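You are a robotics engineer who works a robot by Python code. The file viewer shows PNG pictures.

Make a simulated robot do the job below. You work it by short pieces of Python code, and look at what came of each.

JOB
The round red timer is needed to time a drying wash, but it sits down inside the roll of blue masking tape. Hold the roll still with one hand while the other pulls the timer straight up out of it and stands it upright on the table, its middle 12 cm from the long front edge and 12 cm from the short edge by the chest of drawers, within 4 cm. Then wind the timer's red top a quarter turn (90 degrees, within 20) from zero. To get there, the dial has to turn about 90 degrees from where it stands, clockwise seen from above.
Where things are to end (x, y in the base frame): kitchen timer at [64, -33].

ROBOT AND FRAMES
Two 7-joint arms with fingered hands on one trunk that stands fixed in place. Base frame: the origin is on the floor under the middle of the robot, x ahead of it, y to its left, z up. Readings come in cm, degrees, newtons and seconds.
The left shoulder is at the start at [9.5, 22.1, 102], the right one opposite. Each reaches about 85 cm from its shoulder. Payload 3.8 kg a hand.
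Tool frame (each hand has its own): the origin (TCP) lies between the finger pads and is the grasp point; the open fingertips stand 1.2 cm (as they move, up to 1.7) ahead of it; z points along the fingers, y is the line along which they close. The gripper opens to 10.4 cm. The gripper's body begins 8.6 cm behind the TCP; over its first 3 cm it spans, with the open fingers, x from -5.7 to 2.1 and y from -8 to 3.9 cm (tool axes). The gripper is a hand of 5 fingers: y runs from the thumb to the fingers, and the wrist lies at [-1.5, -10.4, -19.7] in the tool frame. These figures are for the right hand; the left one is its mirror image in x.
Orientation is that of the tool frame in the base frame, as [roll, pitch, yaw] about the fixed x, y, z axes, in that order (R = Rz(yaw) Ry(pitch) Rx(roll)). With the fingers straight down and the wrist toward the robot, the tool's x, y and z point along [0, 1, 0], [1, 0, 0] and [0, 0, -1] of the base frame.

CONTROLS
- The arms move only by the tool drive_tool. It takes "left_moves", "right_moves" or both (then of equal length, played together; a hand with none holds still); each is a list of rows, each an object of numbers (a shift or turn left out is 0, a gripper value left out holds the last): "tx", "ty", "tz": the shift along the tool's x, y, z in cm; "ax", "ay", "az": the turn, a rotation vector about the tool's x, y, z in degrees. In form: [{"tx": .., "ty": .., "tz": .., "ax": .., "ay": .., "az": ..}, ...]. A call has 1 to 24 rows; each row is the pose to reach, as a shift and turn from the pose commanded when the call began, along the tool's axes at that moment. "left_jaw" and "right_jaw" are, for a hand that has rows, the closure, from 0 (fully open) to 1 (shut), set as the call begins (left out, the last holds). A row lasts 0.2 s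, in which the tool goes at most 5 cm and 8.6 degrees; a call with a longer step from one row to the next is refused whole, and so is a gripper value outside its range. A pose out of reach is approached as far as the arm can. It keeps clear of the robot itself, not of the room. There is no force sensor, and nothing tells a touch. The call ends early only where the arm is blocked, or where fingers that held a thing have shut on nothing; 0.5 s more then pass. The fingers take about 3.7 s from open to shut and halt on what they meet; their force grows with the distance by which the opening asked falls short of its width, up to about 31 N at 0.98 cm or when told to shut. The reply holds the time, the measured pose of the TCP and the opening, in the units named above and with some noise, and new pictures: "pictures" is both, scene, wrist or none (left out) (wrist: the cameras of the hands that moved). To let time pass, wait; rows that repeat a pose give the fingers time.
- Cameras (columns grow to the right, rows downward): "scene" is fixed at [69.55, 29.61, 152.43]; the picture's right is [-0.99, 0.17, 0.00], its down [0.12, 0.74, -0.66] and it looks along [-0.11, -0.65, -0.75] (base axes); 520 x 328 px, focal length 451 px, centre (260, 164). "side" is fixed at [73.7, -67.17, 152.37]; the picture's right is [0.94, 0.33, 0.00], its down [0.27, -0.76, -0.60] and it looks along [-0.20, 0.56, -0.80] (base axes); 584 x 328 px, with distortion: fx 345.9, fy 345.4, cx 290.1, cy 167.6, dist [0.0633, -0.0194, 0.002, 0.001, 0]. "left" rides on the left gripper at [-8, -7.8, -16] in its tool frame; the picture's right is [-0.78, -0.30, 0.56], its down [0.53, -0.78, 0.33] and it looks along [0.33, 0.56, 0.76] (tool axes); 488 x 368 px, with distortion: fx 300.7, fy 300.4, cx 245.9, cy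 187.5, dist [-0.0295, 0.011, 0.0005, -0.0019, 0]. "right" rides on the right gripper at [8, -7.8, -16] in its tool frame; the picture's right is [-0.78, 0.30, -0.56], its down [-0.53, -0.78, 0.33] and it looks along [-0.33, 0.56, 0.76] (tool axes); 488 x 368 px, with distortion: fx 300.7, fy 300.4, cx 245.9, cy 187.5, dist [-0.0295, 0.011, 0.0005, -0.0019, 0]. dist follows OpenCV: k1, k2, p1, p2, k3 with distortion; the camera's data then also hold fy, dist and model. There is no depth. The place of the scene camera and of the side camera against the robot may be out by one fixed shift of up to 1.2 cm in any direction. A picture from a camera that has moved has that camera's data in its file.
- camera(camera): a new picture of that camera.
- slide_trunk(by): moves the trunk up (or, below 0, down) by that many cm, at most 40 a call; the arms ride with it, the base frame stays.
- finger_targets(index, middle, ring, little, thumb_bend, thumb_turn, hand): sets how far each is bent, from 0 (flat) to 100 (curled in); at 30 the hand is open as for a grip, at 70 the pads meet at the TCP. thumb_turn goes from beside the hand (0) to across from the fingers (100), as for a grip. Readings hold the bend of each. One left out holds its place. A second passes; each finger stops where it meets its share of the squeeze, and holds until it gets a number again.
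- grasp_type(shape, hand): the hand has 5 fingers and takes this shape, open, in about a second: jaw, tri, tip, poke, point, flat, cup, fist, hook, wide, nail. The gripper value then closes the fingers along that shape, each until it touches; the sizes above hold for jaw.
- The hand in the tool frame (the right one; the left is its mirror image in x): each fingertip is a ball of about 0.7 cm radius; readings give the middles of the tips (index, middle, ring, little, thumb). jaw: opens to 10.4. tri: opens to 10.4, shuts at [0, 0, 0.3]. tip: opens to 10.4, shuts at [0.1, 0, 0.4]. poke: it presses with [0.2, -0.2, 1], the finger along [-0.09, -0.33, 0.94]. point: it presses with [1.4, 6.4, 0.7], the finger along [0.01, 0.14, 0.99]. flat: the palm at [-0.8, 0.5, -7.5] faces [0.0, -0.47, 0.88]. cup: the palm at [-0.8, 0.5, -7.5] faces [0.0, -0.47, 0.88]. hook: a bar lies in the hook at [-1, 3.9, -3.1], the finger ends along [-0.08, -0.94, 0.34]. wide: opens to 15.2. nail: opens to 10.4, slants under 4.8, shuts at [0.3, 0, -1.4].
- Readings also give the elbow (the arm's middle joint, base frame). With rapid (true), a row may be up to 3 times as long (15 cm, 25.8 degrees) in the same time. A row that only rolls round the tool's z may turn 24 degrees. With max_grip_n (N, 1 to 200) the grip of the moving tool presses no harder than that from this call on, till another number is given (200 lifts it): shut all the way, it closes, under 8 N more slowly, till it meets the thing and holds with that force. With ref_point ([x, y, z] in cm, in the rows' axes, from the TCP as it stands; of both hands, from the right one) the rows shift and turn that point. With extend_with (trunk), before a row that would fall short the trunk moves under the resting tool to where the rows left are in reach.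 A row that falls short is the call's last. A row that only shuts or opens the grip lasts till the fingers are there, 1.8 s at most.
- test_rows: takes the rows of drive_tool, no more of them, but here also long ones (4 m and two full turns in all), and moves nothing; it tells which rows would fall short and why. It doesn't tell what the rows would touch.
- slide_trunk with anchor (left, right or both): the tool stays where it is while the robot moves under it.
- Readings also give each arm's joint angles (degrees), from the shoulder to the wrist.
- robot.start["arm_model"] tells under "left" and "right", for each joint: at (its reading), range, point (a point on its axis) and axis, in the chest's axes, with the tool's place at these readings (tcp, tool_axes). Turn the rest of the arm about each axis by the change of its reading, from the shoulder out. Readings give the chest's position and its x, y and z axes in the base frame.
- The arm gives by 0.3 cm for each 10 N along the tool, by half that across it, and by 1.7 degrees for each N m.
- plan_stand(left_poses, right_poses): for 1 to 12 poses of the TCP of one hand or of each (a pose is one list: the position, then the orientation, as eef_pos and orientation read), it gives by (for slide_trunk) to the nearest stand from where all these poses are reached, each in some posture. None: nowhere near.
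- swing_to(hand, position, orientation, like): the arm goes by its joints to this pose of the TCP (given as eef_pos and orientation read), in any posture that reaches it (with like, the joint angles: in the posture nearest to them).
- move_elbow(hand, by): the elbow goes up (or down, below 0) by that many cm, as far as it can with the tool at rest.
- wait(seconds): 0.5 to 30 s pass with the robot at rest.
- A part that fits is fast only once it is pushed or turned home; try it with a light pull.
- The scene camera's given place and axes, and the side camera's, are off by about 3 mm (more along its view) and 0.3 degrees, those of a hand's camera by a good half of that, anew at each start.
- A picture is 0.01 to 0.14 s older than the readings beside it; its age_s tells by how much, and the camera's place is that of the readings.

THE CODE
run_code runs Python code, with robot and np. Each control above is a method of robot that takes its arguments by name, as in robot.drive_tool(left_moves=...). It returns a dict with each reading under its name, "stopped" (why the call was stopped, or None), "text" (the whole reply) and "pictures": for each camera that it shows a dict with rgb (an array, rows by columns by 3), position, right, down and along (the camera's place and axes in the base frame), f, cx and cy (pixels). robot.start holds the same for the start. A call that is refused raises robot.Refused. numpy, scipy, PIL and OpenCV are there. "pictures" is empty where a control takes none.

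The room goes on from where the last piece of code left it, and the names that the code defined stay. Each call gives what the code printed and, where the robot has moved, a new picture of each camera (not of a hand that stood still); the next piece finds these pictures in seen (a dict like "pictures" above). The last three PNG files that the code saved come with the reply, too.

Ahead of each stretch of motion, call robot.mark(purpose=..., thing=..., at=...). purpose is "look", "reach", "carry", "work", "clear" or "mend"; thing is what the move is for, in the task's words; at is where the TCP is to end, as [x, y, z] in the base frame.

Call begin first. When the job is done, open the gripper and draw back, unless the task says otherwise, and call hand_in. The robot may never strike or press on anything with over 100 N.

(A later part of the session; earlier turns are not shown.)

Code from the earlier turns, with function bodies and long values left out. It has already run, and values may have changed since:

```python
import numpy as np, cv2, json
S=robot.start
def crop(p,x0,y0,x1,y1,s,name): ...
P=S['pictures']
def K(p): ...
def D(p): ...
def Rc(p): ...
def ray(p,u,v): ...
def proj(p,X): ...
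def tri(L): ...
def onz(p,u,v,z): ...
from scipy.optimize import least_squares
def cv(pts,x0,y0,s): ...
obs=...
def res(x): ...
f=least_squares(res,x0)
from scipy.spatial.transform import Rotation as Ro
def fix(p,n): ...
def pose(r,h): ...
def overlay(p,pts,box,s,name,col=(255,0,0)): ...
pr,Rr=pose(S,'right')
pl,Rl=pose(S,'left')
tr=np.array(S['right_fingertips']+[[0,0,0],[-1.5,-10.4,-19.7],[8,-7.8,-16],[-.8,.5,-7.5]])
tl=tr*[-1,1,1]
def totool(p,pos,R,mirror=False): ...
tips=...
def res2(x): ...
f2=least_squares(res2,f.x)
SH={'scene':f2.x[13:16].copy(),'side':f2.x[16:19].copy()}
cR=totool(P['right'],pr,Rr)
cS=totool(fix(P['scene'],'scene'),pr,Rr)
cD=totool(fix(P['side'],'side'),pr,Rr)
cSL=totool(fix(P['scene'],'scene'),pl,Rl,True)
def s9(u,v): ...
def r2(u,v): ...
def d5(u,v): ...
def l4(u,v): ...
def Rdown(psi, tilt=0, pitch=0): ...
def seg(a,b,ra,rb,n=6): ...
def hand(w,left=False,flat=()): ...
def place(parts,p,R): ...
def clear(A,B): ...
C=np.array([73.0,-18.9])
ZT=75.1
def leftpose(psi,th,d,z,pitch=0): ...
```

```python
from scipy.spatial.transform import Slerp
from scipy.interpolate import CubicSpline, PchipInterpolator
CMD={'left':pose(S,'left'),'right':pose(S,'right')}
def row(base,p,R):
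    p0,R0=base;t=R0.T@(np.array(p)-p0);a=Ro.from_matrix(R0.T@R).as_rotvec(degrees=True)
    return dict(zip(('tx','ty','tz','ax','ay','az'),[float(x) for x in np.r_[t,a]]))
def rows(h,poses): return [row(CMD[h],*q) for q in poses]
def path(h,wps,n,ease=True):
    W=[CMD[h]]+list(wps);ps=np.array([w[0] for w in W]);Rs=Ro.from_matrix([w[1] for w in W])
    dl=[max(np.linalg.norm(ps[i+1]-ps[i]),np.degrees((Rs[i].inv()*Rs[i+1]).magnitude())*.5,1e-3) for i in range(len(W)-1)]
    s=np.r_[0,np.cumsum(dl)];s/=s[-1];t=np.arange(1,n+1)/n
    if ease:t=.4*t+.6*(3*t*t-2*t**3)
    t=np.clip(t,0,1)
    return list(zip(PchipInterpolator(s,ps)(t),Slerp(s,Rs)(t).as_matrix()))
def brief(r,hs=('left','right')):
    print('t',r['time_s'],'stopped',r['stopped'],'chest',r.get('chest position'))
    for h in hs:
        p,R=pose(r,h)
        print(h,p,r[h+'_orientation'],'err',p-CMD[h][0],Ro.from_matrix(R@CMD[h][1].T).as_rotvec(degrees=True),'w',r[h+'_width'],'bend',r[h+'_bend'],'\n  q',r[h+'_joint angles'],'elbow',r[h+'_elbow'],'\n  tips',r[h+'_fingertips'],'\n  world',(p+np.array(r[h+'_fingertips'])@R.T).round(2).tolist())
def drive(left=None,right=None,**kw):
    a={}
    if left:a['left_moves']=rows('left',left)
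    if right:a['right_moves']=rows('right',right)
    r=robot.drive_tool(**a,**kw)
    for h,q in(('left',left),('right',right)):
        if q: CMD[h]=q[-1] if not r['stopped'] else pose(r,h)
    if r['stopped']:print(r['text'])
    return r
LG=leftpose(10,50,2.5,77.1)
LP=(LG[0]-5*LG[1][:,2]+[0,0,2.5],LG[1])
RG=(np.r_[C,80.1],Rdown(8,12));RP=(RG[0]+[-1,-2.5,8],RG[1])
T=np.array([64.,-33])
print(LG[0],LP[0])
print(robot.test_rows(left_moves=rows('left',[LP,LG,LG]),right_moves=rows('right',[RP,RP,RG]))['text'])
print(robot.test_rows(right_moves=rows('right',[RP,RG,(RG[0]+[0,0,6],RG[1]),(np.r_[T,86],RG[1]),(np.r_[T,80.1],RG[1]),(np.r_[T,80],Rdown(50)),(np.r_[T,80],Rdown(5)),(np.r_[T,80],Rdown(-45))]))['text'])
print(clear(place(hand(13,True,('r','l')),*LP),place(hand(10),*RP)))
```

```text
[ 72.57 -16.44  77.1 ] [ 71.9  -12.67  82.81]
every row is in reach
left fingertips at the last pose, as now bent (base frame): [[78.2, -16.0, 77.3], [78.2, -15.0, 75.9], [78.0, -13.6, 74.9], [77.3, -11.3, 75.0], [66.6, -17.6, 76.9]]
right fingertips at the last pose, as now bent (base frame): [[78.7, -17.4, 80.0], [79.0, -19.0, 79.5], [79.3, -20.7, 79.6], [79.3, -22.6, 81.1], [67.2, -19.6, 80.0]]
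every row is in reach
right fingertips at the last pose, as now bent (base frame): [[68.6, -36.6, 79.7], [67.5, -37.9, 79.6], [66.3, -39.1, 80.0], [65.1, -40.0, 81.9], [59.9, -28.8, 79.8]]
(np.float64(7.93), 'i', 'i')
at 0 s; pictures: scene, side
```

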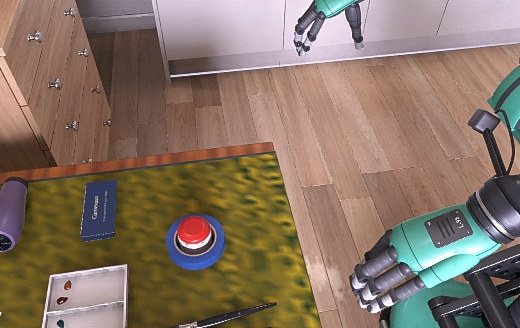

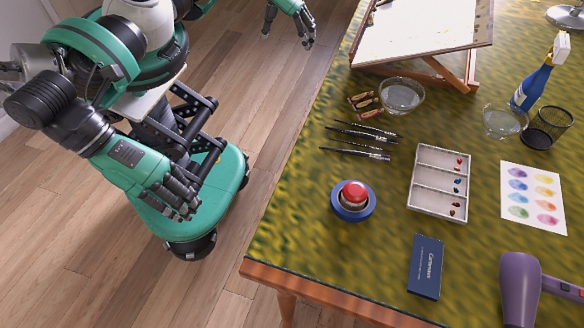

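```python
robot.mark(purpose='reach',thing='roll of blue masking tape',at=LG[0].tolist())
r=robot.finger_targets(index=21,middle=21,ring=0,little=0,thumb_bend=20,hand='left')
robot.mark(purpose='reach',thing='round red timer',at=RG[0].tolist())
r=robot.grasp_type(shape='tri',hand='right')
brief(r)
print((LG[0]+np.array(r['left_fingertips'])@LG[1].T))
```

```text
t 2.2 stopped None chest [5.66, 0.02, 103.12]
left [ 46.5    5.62 100.79] [180.0, 0.0, 90.1] err [-0.01  0.    0.  ] [0. 0. 0.] w 12.36 bend [21.0, 21.0, 0.0, 0.0, 23.0, 99.0] 
  q [107.8, 32.2, -55.7, 121.6, 68.6, -115.2, 75.2] elbow [35.19, 35.76, 103.78] 
  tips [[-0.81, 7.12, -0.26], [1.01, 7.44, 0.08], [3.17, 9.85, -2.34], [5.33, 7.66, -3.52], [0.03, -6.62, -0.09]] 
  world [[53.62, 4.82, 101.05], [53.94, 6.64, 100.71], [56.34, 8.81, 103.13], [54.15, 10.96, 104.31], [39.88, 5.64, 100.88]]
right [ 41.88 -43.94 100.54] [-180.0, 0.1, 89.9] err [-0.01  0.    0.01] [0. 0. 0.] w 10.22 bend [31.0, 30.0, 92.0, 92.0, 30.0, 97.0] 
  q [63.5, 128.8, -31.1, 118.4, 119.6, -58.4, 5.8] elbow [-0.88, -45.67, 115.87] 
  tips [[0.82, 5.87, 0.27], [-0.9, 5.87, 0.42], [-2.53, -0.87, -5.0], [-3.56, -0.96, -5.44], [0.0, -5.98, 0.2]] 
  world [[47.75, -43.13, 100.27], [47.75, -44.85, 100.12], [41.01, -46.46, 105.54], [40.91, -47.49, 105.99], [35.9, -43.93, 100.34]]
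[[ 79.63 -15.52  77.89]
 [ 79.79 -14.57  76.27]
 [ 81.6  -10.96  76.18]
 [ 79.05  -9.08  75.28]
 [ 66.03 -17.5   77.13]]
at 2 s; pictures: scene, left, side
```

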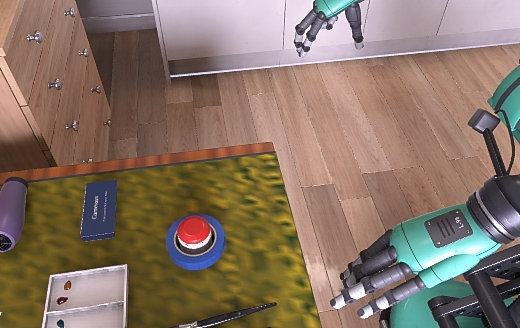

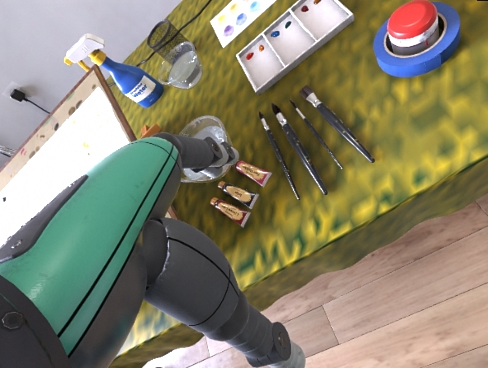

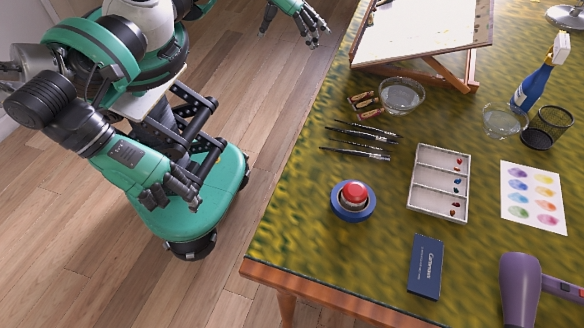

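```python
robot.mark(purpose='reach',thing='roll of blue masking tape',at=LG[0].tolist())
r=robot.finger_targets(little=92,thumb_bend=15,hand='left')
n=14
lp=path('left',[((CMD['left'][0]+LP[0])/2+[0,0,2.5],Rdown(5,-25)),LP],n)
rp=path('right',[((CMD['right'][0]+RP[0])/2+[0,0,2],Rdown(4,6)),RP],n)
print([float(clear(place(hand(13,True,('r',)),*a),place(hand(10),*b))[0]) for a,b in zip(lp,rp)])
t=robot.test_rows(left_moves=rows('left',lp),right_moves=rows('right',rp))['text'];print(t)
if t.startswith('every'):
    r=drive(lp,rp,right_jaw=0.22);brief(r)
```

```text
[28.1, 26.81, 25.27, 23.54, 21.71, 19.85, 17.95, 15.97, 14.15, 12.56, 11.25, 10.25, 9.05, 7.93]
every row is in reach
left fingertips at the last pose, as now bent (base frame): [[78.8, -11.7, 83.5], [78.9, -10.7, 81.8], [80.7, -7.1, 81.8], [74.2, -8.0, 79.5], [64.7, -13.6, 82.9]]
right fingertips at the last pose, as now bent (base frame): [[77.6, -19.7, 88.0], [78.0, -21.3, 87.6], [71.8, -25.0, 93.0], [71.8, -26.3, 93.5], [66.1, -22.2, 88.0]]
t 7.0 stopped None chest [5.67, 0.04, 103.08]
left [ 71.64 -12.67  82.43] [-180.0, 49.8, 99.8] err [-0.26 -0.   -0.38] [ 0.2   0.03 -0.2 ] w 12.75 bend [21.0, 21.0, 0.0, 92.0, 11.0, 98.0] 
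  q [84.0, 12.4, -68.0, 71.2, 40.8, -41.5, 88.9] elbow [36.73, 25.59, 91.14] 
  tips [[-0.81, 7.12, -0.26], [1.01, 7.44, 0.08], [3.17, 9.85, -2.34], [3.32, -1.55, -5.31], [0.22, -7.1, -0.31]] 
  world [[78.71, -11.78, 83.22], [78.87, -10.82, 81.61], [80.69, -7.22, 81.52], [69.06, -6.83, 83.32], [64.58, -13.51, 82.46]]
right [ 71.96 -21.5   88.19] [179.8, -12.3, 98.3] err [-0.04 -0.1   0.09] [ 0.32 -0.15  0.26] w 7.95 bend [39.0, 39.0, 95.0, 96.0, 40.0, 99.0] 
  q [-42.8, 141.1, 49.4, 72.7, 119.6, -39.6, 18.0] elbow [31.33, -38.57, 112.2] 
  tips [[0.86, 4.72, 0.38], [-0.89, 4.75, 0.37], [-2.5, -0.73, -5.49], [-3.61, -0.8, -6.22], [0.0, -4.87, 0.34]] 
  world [[76.5, -19.91, 88.02], [76.78, -21.6, 87.66], [71.74, -25.18, 93.02], [71.85, -26.42, 93.5], [67.13, -22.13, 87.84]]
at 7 s; pictures: scene, right, left, side
```

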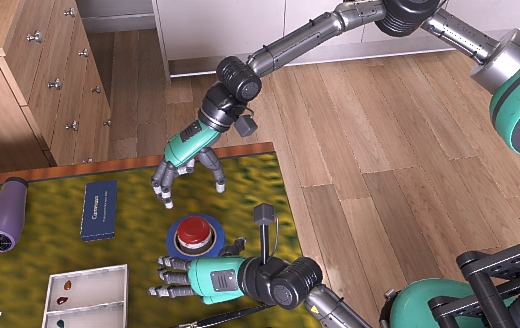

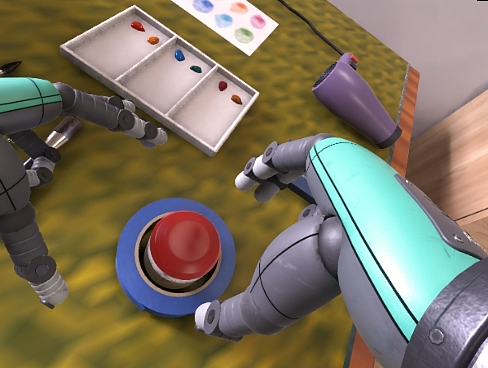

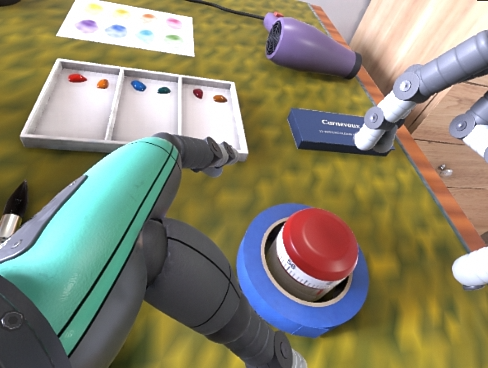

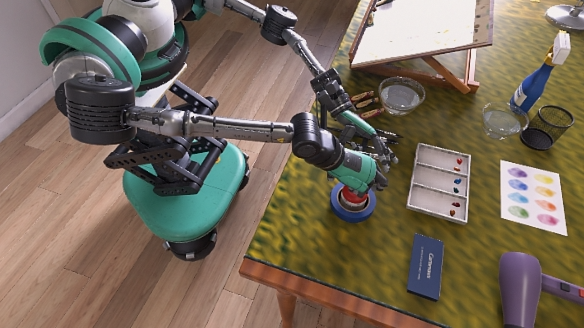

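```python
P1=dict(seen);r1=r
def circ(c,R,z,n=60): a=np.linspace(0,2*np.pi,n,endpoint=False);return np.c_[c[0]+R*np.cos(a),c[1]+R*np.sin(a),np.full(n,z)]
crop(P1['left'],225,190,380,345,6,'a.png')
crop(P1['right'],105,188,245,328,7,'b.png')
```

```text
at 7 s; pictures: a.png, b.png
```

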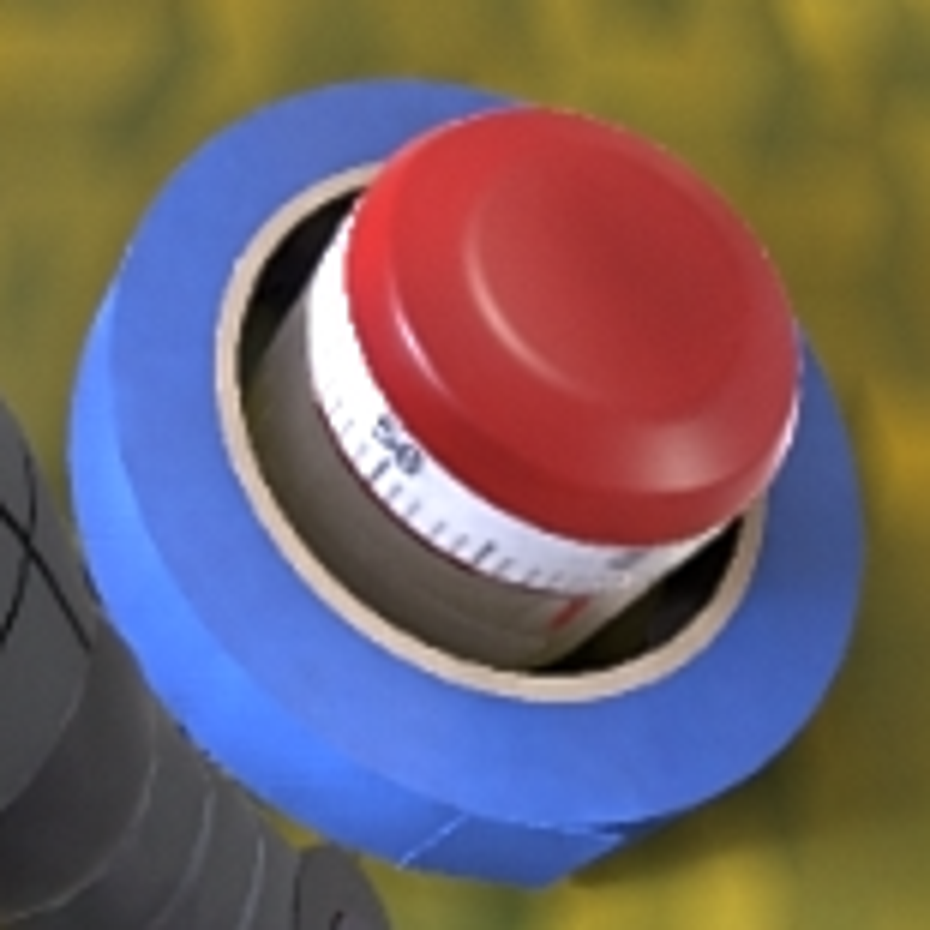

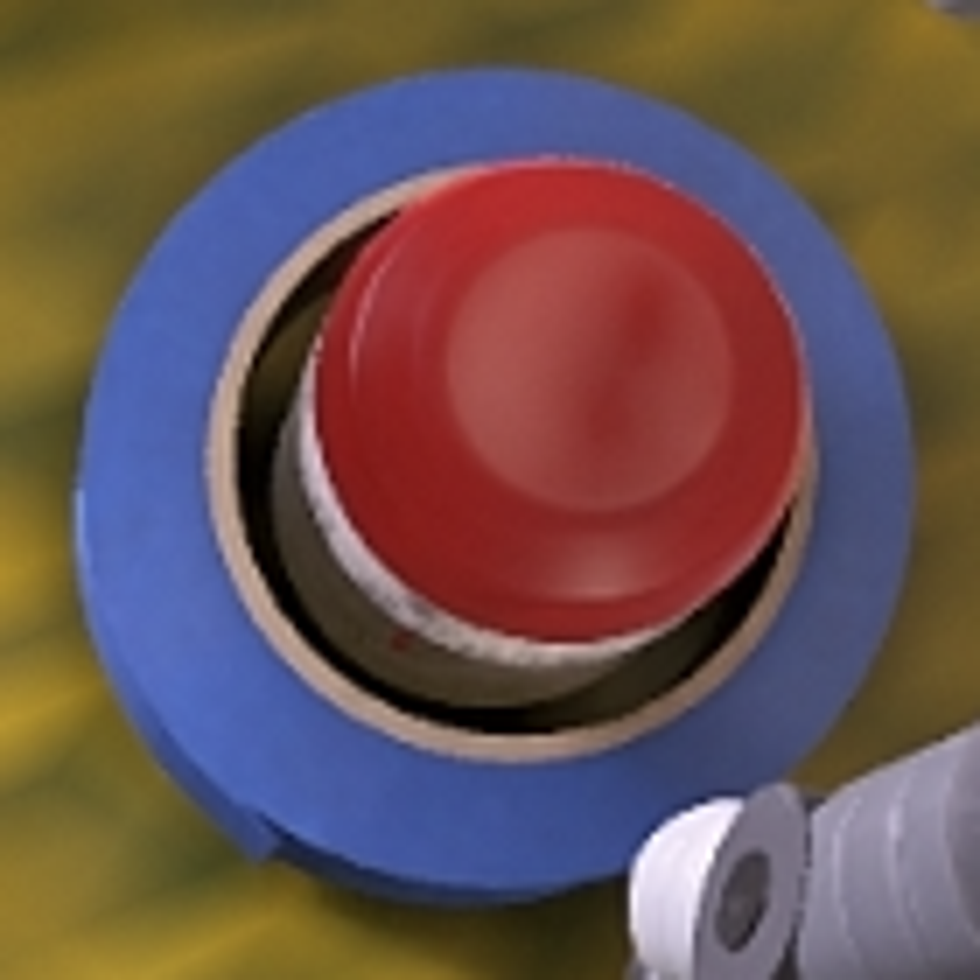

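```python
obs1={'left':dict(rt=cv([(113,370),(130,250),(200,148),(300,92),(400,78),(490,92),(830,380),(865,540),(840,670),(760,770),(660,818),(560,828),(460,812),(330,745),(200,605),(135,480)],225,190,6),
 rb=cv([(70,460),(90,580),(210,760),(300,825),(400,866),(520,887)],225,190,6),
 co=cv([(350,180),(280,225),(238,290),(229,380),(255,480),(330,590),(440,665),(560,689),(660,662),(725,595),(752,530)],225,190,6),
 db=cv([(308,330),(322,410),(370,485),(440,553),(520,590),(590,597)],225,190,6),
 wb=cv([(346,270),(360,350),(410,440),(490,508),(570,540),(640,546),(720,525)],225,190,6),
 tp=cv([(468,260),(495,335),(570,397),(650,415)],225,190,6)),
'right':dict(rt=cv([(82,480),(105,340),(190,200),(330,100),(490,66),(640,90),(780,180),(880,320),(915,480),(890,640),(820,750),(600,880),(480,890),(350,860),(200,760),(115,630)],105,188,7),
 rb=cv([(150,740),(210,820),(330,882),(460,907)],105,188,7),
 co=cv([(420,186),(320,245),(250,340),(222,460),(245,580),(320,680),(420,735),(520,748),(640,722),(740,645),(795,540)],105,188,7),
 db=cv([(298,440),(315,525),(380,612),(470,655),(550,667),(620,652)],105,188,7),
 wb=cv([(315,400),(330,490),(390,575),(480,628),(570,644),(650,628)],105,188,7),
 tp=cv([(446,370),(490,265),(590,228),(690,270),(732,370),(695,470),(595,512),(490,470)],105,188,7))}
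def res3(x):
    cr=x[0:2];ct=x[2:4];R_,Rco,Rt,Rtp=x[4:8];zt,zr,zd,zw,ztp=x[8:13];sh={'left':x[13:16],'right':x[16:19]};ro={'left':x[19:22],'right':x[22:25]}
    M=dict(rt=(cr,R_,zr),rb=(cr,R_,zt),co=(cr,Rco,zr),db=(ct,Rt,zd),wb=(ct,Rt,zw),tp=(ct,Rtp,ztp));r=[]
    for PP,OB,sg in((P,obs,.15),(P1,obs1,.05)):
      for c in('left','right'):
        Rm=Rc(PP[c]).T
        for n,pts in OB[c].items():
            cc,R,z=M[n]
            for u,v in pts:
                O,d=ray(PP[c],u,v);O=O+Rm@sh[c];d=d+np.cross(Rm@np.radians(ro[c]),d);X=O+d*(z-O[2])/d[2]
                r.append((np.linalg.norm(X[:2]-cc)-R)/sg)
    return np.r_[r,x[13:19]/.15,x[19:25]/.17]
f3=least_squares(res3,np.r_[f.x[:13],np.zeros(12)]);print(f3.x,np.std(f3.fun))
print('mark',tri([(P1['left'],225+568/6-.5,190+614/6-.5),(P1['right'],105+402/7-.5,188+641/7-.5)]))
# cross-check: each hand's tips in the other's camera
a,Ra=pose(r1,'right');b,Rb=pose(r1,'left')
W=np.r_[a+np.array(r1['right_fingertips'])@Ra.T,b+np.array(r1['left_fingertips'])@Rb.T]
overlay(P1['left'],W,(0,0,488,368),2,'a.png');overlay(P1['right'],W,(0,60,300,368),3,'b.png')
```

```text
[ 72.72 -18.72  72.74 -18.72   5.5    3.88   3.06   1.78  75.37  77.97  78.89  80.4   81.37  -0.02  -0.05   0.11  -0.12  -0.31  -0.35  -0.02   0.12  -0.04
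   0.02   0.13  -0.02] 0.7441969886475515
mark (array([ 69.73, -18.98,  77.75]), [0.04, 0.04])
at 7 s; pictures: a.png, b.png
```

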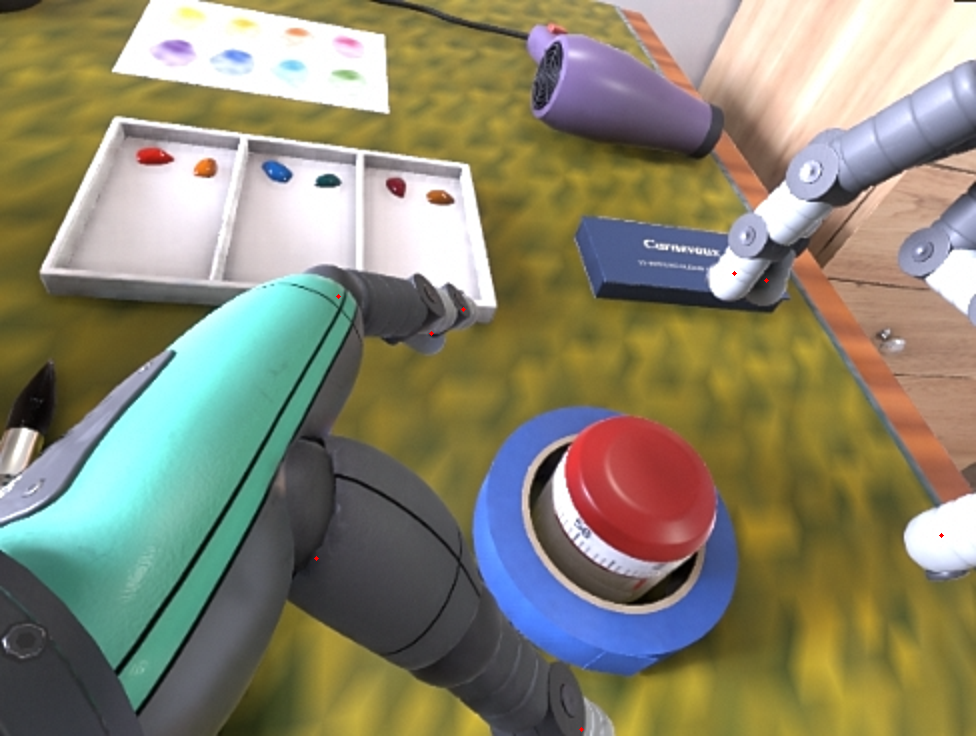

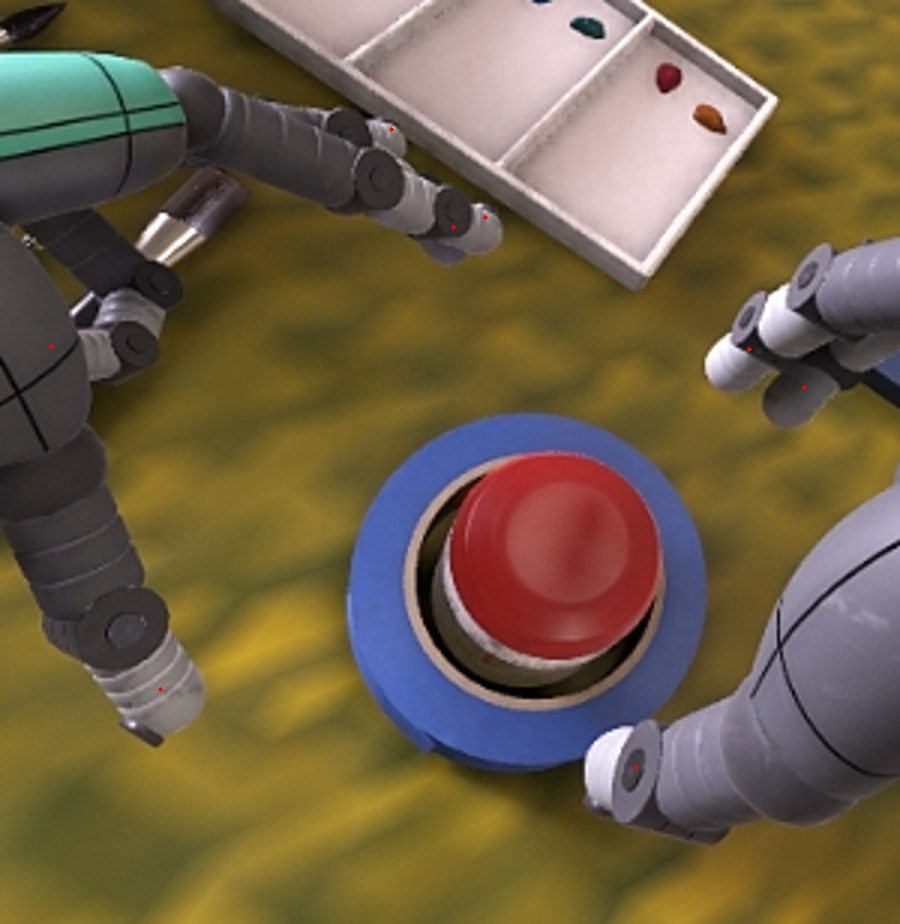

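```python
C=np.array([72.75,-18.72]);ZT=75.25
cam=totool(P1['right'],b,Rb)
for nm,(u,v),x in(('PIP',(160,285),4.1),('DIP',(135,345),3.7)):
    o,d=ray(cam,u/3,60+v/3-4);X=o+d*(x-o[0])/d[0];print(nm,X,77.15+(Rdown(10,-48)@X)[2]-.8)
CMD['left']=pose(r1,'left');CMD['right']=pose(r1,'right')
LG=leftpose(10,48,2.3,77.15)
robot.mark(purpose='reach',thing='roll of blue masking tape',at=LG[0].tolist())
lp=path('left',[LG],7)
r=drive(lp);brief(r,('left',))
```

```text
PIP [ 4.1   1.77 -4.33] 76.2001987292875
DIP [ 3.7  -0.02 -3.99] 76.27194620821737
t 8.9 stopped None chest [5.7, 0.04, 103.07]
left [ 72.58 -16.42  77.37] [-179.8, 48.2, 100.3] err [0.23 0.03 0.22] [-0.22  0.1   0.15] w 12.75 bend [21.0, 21.0, 0.0, 92.0, 11.0, 98.0] 
  q [81.9, 2.7, -69.6, 57.7, 36.4, -36.3, 88.3] elbow [36.29, 20.79, 90.23] 
  tips [[-0.81, 7.12, -0.26], [1.01, 7.44, 0.08], [3.17, 9.85, -2.34], [3.32, -1.55, -5.31], [0.22, -7.1, -0.31]] 
  world [[79.65, -15.51, 78.13], [79.79, -14.51, 76.55], [81.59, -10.89, 76.54], [69.97, -10.62, 78.44], [65.52, -17.3, 77.43]]
at 9 s; pictures: scene, left, side
```

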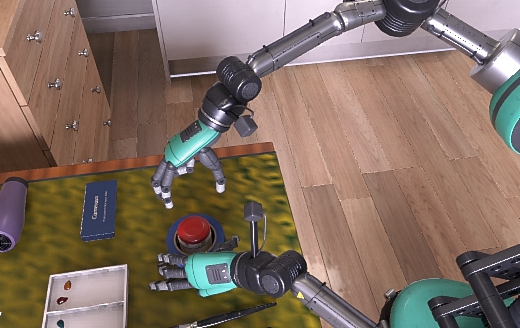

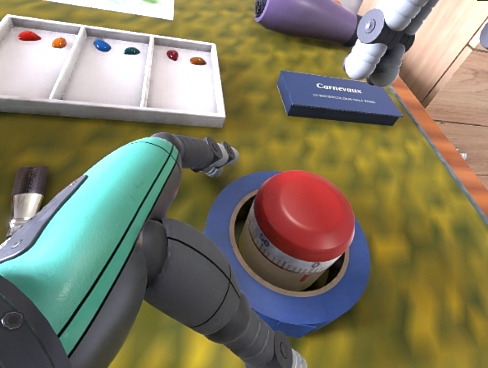

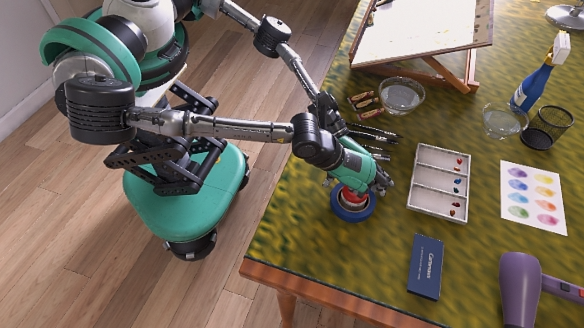

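```python
P2=dict(seen);r2_=r
P2['right']=robot.camera(camera='right')['pictures']['right']
b,Rb=pose(r,'left');W=b+np.array(r['left_fingertips'])@Rb.T
overlay(P2['right'],W,(0,100,280,368),4,'a.png')
crop(P2['left'],195,160,380,345,5,'b.png')
# table height by cloth texture agreement between views
def ortho(p,z,xs,ys,sh=np.zeros(3)):
    X,Y=np.meshgrid(xs,ys);uv=proj(p,np.c_[X.ravel(),Y.ravel(),np.full(X.size,z)]-sh).astype(np.float32)
    return cv2.remap(p['rgb'],uv[:,0].reshape(X.shape),uv[:,1].reshape(X.shape),cv2.INTER_LINEAR)
def ncc(a,b):
    def hp(a):a=a[...,:2].astype(float).mean(2);a=cv2.GaussianBlur(a,(0,0),2)-cv2.GaussianBlur(a,(0,0),12);return (a-a.mean())/a.std()
    return (hp(a)*hp(b)).mean()
xs=np.arange(66,82,.1);ys=np.arange(-38,-29,.1)
for A,B in((P1['left'],P2['left']),(P['right'],P2['left']),(P['right'],P1['left'])):
    print([(round(z,1),round(float(ncc(ortho(A,z,xs,ys),ortho(B,z,xs,ys))),3)) for z in np.arange(74.4,76.1,.2).tolist()])
```

```text
[(74.4, 0.545), (74.6, 0.491), (74.8, 0.428), (75.0, 0.373), (75.2, 0.331), (75.4, 0.296), (75.6, 0.261), (75.8, 0.22), (76.0, 0.172)]
[(74.4, 0.174), (74.6, 0.389), (74.8, 0.541), (75.0, 0.558), (75.2, 0.421), (75.4, 0.189), (75.6, -0.048), (75.8, -0.213), (76.0, -0.263)]
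[(74.4, 0.165), (74.6, 0.418), (74.8, 0.603), (75.0, 0.67), (75.2, 0.599), (75.4, 0.421), (75.6, 0.2), (75.8, 0.002), (76.0, -0.126)]
at 9 s; pictures: a.png, b.png
```

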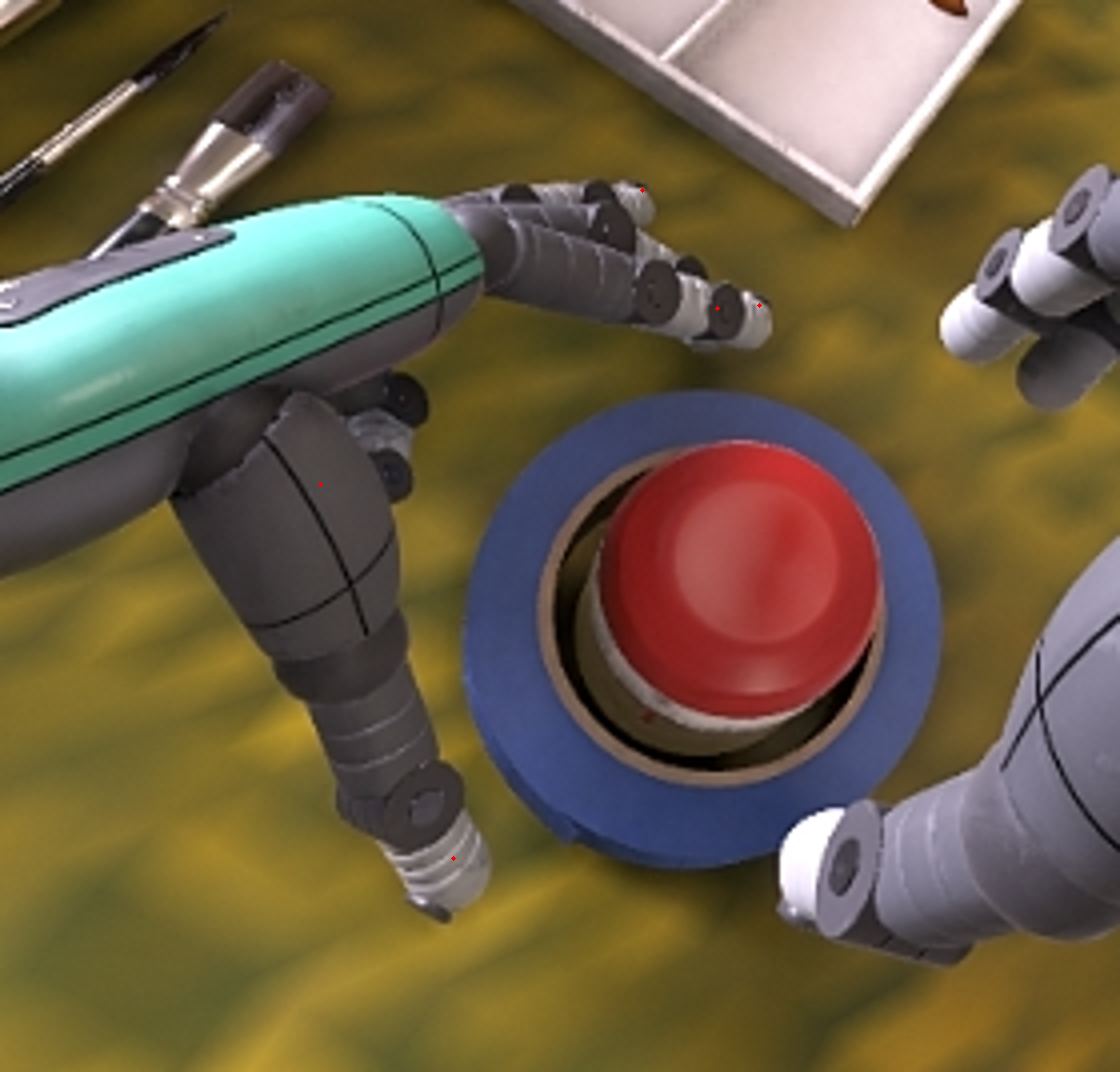

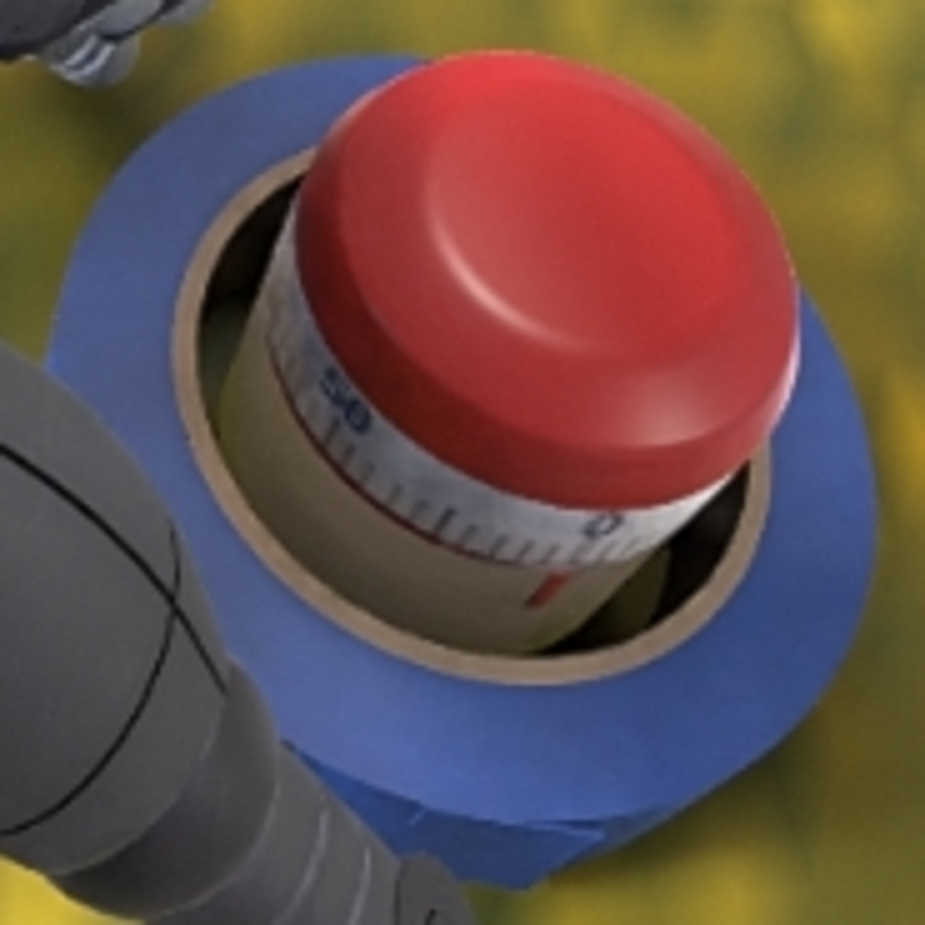

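```python
ZT=75.1
CMD['left']=pose(r,'left')
LG=leftpose(10,48,2.25,77.05)
robot.mark(purpose='reach',thing='roll of blue masking tape',at=LG[0].tolist())
r=drive([LG],max_grip_n=9)
r=robot.finger_targets(index=35,middle=38,thumb_bend=38,hand='left');brief(r,('left',));print(r['text'])
q=robot.camera(camera='right')['pictures']['right']
b,Rb=pose(r,'left');W=b+np.array(r['left_fingertips'])@Rb.T
print(np.linalg.norm(W[:,:2]-C,axis=1))
overlay(q,W,(0,100,280,368),4,'a.png')
```

```text
t 10.8 stopped None chest [5.68, 0.03, 103.08]
left [ 72.4  -16.51  77.18] [179.7, 48.1, 100.0] err [ 0.04 -0.01  0.13] [-0.06 -0.21  0.22] w 9.78 bend [33.0, 32.0, 0.0, 92.0, 38.0, 97.0] 
  q [81.6, 2.8, -69.6, 58.1, 35.5, -36.3, 88.9] elbow [36.2, 20.87, 89.93] 
  tips [[-0.6, 5.57, 0.27], [1.11, 5.59, 0.63], [3.17, 9.85, -2.34], [3.32, -1.55, -5.31], [-0.11, -5.68, 0.2]] 
  world [[77.99, -16.11, 77.47], [77.86, -15.25, 75.95], [81.41, -10.96, 76.42], [69.78, -10.71, 78.25], [66.85, -17.74, 77.11]]
time_s: 10.8
left_eef_pos: [72.4, -16.51, 77.18]
left_orientation: [179.7, 48.1, 100.0]
left_width: 9.78
left_shape: fingers
left_bend: [33.0, 32.0, 0.0, 92.0, 38.0, 97.0]
left_fingertips: [[-0.6, 5.57, 0.27], [1.11, 5.59, 0.63], [3.17, 9.85, -2.34], [3.32, -1.55, -5.31], [-0.11, -5.68, 0.2]]
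left_joint angles: [81.6, 2.8, -69.6, 58.1, 35.5, -36.3, 88.9]
left_elbow: [36.2, 20.87, 89.93]
right_eef_pos: [71.95, -21.52, 88.16]
right_orientation: [179.7, -12.2, 98.3]
right_width: 7.95
right_shape: tri
right_bend: [39.0, 39.0, 95.0, 96.0, 40.0, 99.0]
right_fingertips: [[0.86, 4.72, 0.38], [-0.89, 4.75, 0.37], [-2.5, -0.73, -5.49], [-3.61, -0.8, -6.22], [0.0, -4.87, 0.34]]
right_joint angles: [-42.8, 141.1, 49.3, 72.8, 119.5, -39.6, 18.0]
right_elbow: [31.15, -38.43, 112.69]
trunk travel left (down, up): [-11.5, 34.1]
chest position: [5.68, 0.03, 103.08]
chest axes: [[0.9541, 0.0001, -0.2996], [-0.0001, 1.0, 0.0], [0.2996, 0.0, 0.9541]]
[ 5.85  6.18 11.63  8.54  5.98]
at 11 s; pictures: scene, left, side, a.png
```

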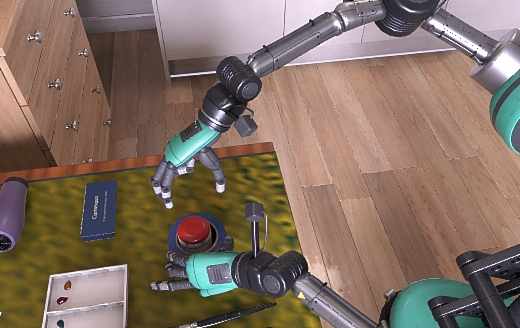

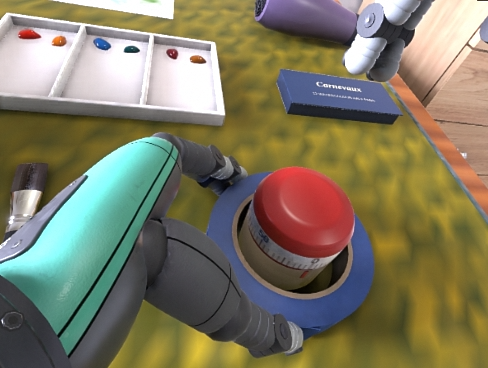

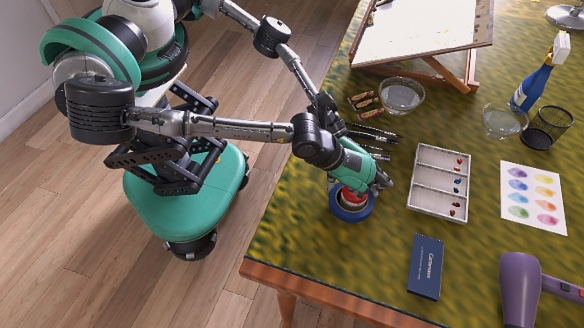

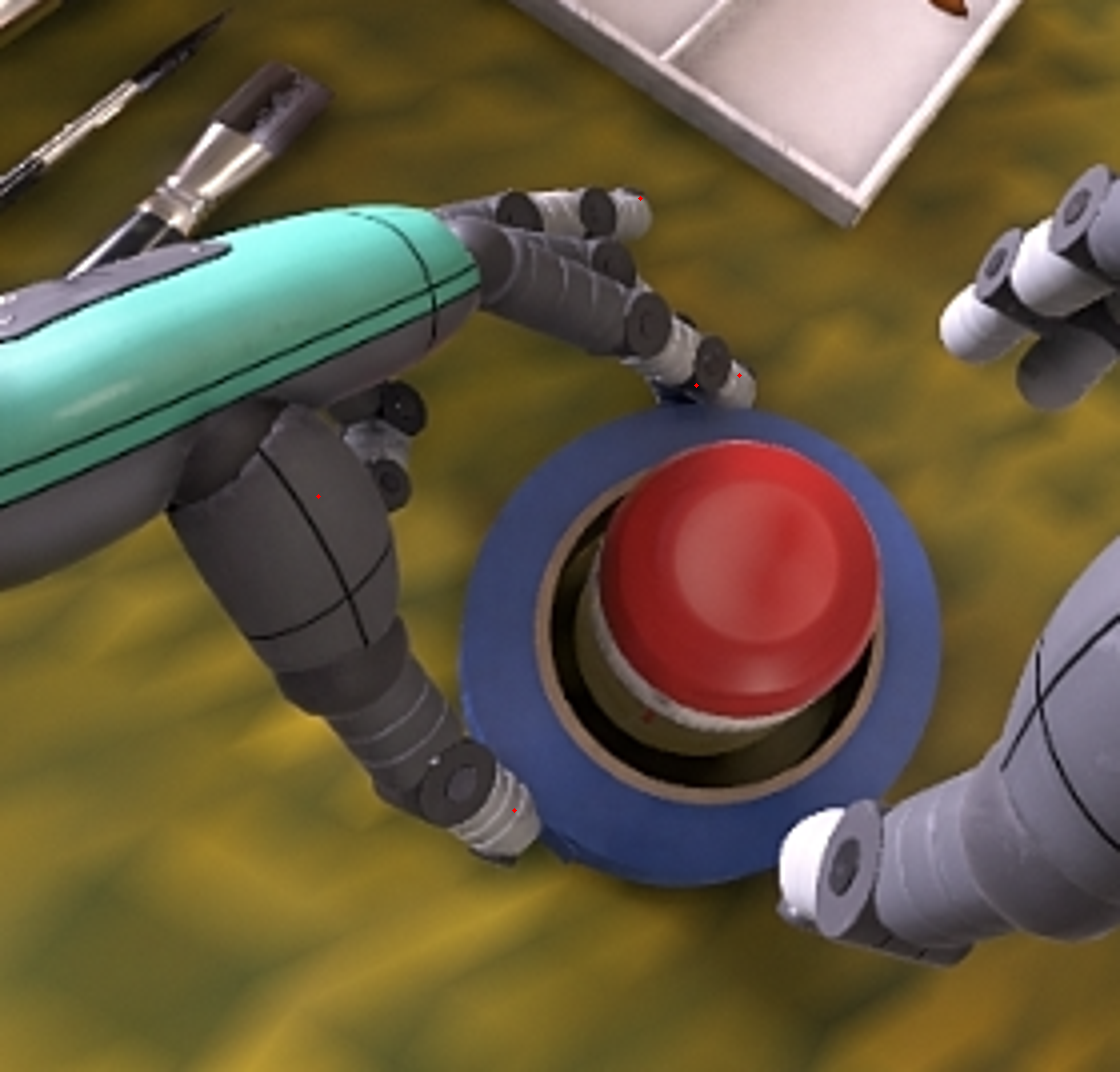

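```python
CMD['left']=pose(r,'left');CMD['right']=pose(r,'right')
RG=(np.r_[C+[0.05,-0.03],79.95],Rdown(7,12))
rp=path('right',[(RG[0]+[0,-.3,3.2],RG[1]),RG],7)
L=place(hand(10,True,('r',)),*CMD['left'])
print([clear(L,place(hand(8),*q)) for q in rp])
robot.mark(purpose='reach',thing='round red timer',at=RG[0].tolist())
r=drive(right=rp);brief(r)
q=robot.camera(camera='left')['pictures']['left']
a,Ra=pose(r,'right');overlay(q,a+np.array(r['right_fingertips'])@Ra.T,(170,60,488,368),3,'a.png')
```

```text
[(np.float64(7.38), 'i', 'i'), (np.float64(6.15), 'i', 'i'), (np.float64(4.72), 'i', 'i'), (np.float64(3.41), 'i', 'i'), (np.float64(2.35), 'i', 'i'), (np.float64(1.5), 'i', 'i'), (np.float64(1.01), 'i', 'i')]
t 12.7 stopped None chest [5.69, 0.06, 103.09]
left [ 72.41 -16.48  77.14] [179.6, 48.1, 99.9] err [ 0.01  0.03 -0.04] [ 0.01 -0.07 -0.03] w 9.01 bend [34.0, 36.0, 0.0, 92.0, 38.0, 97.0] 
  q [82.1, 3.1, -70.7, 58.1, 35.7, -35.9, 89.7] elbow [36.53, 20.86, 90.06] 
  tips [[-0.71, 5.42, 0.45], [1.15, 5.11, 0.47], [3.17, 9.85, -2.34], [3.32, -1.55, -5.31], [-0.23, -5.06, 0.34]] 
  world [[77.89, -16.32, 77.39], [77.37, -15.16, 75.99], [81.42, -10.94, 76.39], [69.79, -10.68, 78.21], [67.5, -17.78, 77.06]]
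right [ 72.78 -18.65  79.88] [-179.9, -12.0, 97.0] err [-0.02  0.1  -0.07] [-0.01  0.1   0.02] w 7.95 bend [39.0, 39.0, 95.0, 96.0, 40.0, 99.0] 
  q [-52.0, 145.4, 49.4, 71.6, 112.1, -31.5, 26.1] elbow [33.97, -36.86, 109.02] 
  tips [[0.86, 4.72, 0.38], [-0.89, 4.75, 0.37], [-2.5, -0.73, -5.49], [-3.61, -0.8, -6.22], [0.0, -4.87, 0.34]] 
  world [[77.35, -17.16, 79.68], [77.59, -18.86, 79.32], [72.5, -22.3, 84.73], [72.58, -23.53, 85.21], [67.94, -19.18, 79.56]]
at 13 s; pictures: scene, right, left, side, a.png
```

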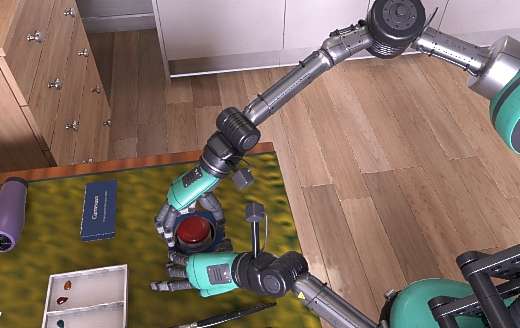

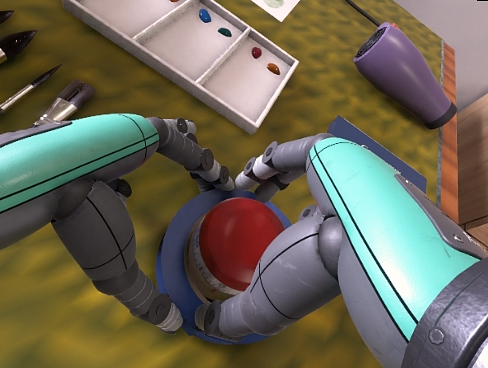

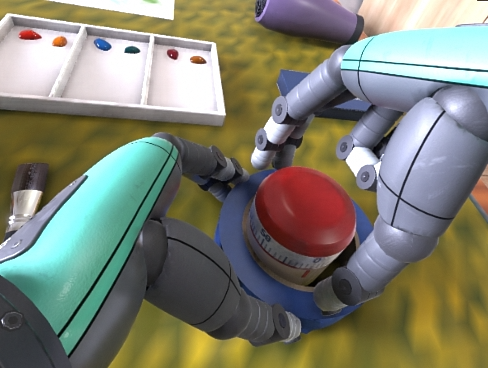

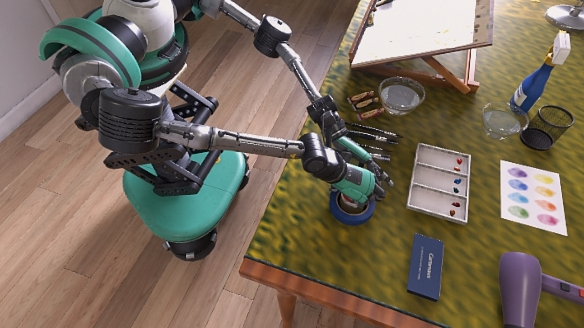

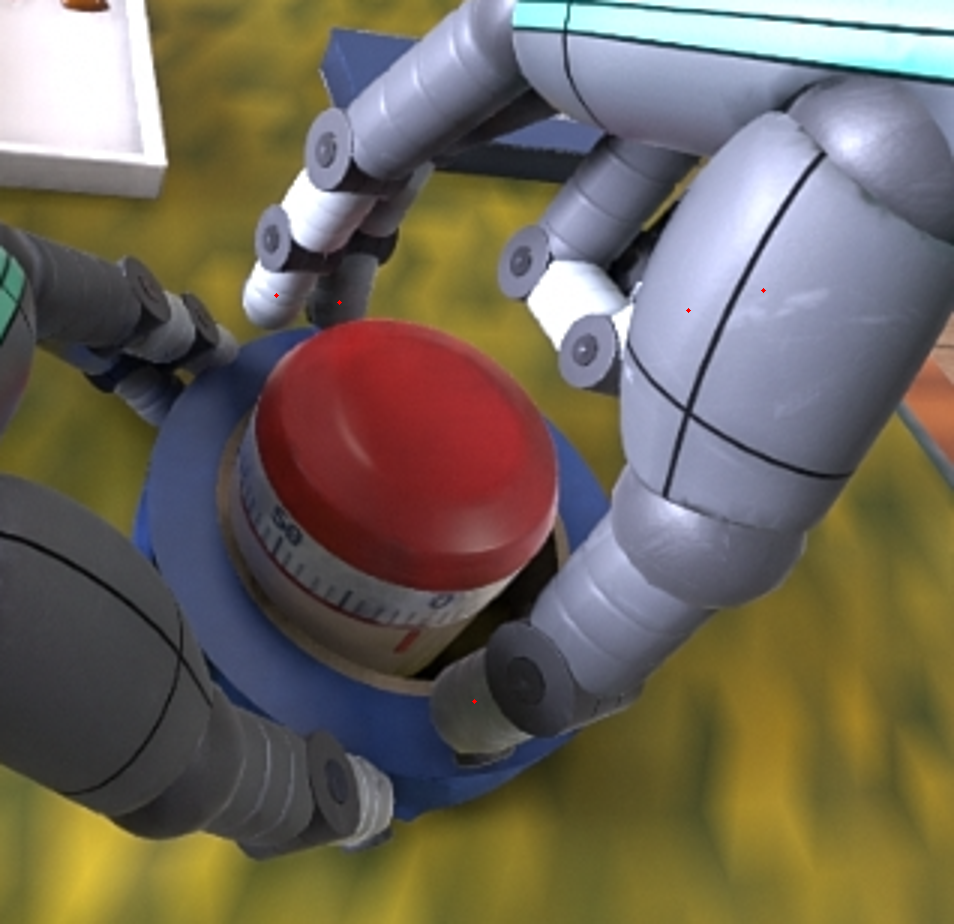

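```python
P3=dict(seen);r3=r
CAL={'left':(f3.x[13:16]*.7,f3.x[19:22]*.7),'right':(f3.x[16:19]*.85,f3.x[22:25]*.85)}
def cal(p,n):
    if n in SH: return fix(p,n)
    q=dict(p);Rm=Rc(p).T;q['position']=p['position']+Rm@CAL[n][0];Q=Ro.from_rotvec(Rm@np.radians(CAL[n][1])).as_matrix()
    for k in('right','down','along'):q[k]=Q@p[k]
    return q
crop(P3['left'],195,140,395,350,5,'a.png')
crop(P3['right'],130,150,310,355,5,'b.png')
crop(P3['scene'],145,185,250,295,9,'c.png')
```

```text
at 13 s; pictures: a.png, b.png, c.png
```

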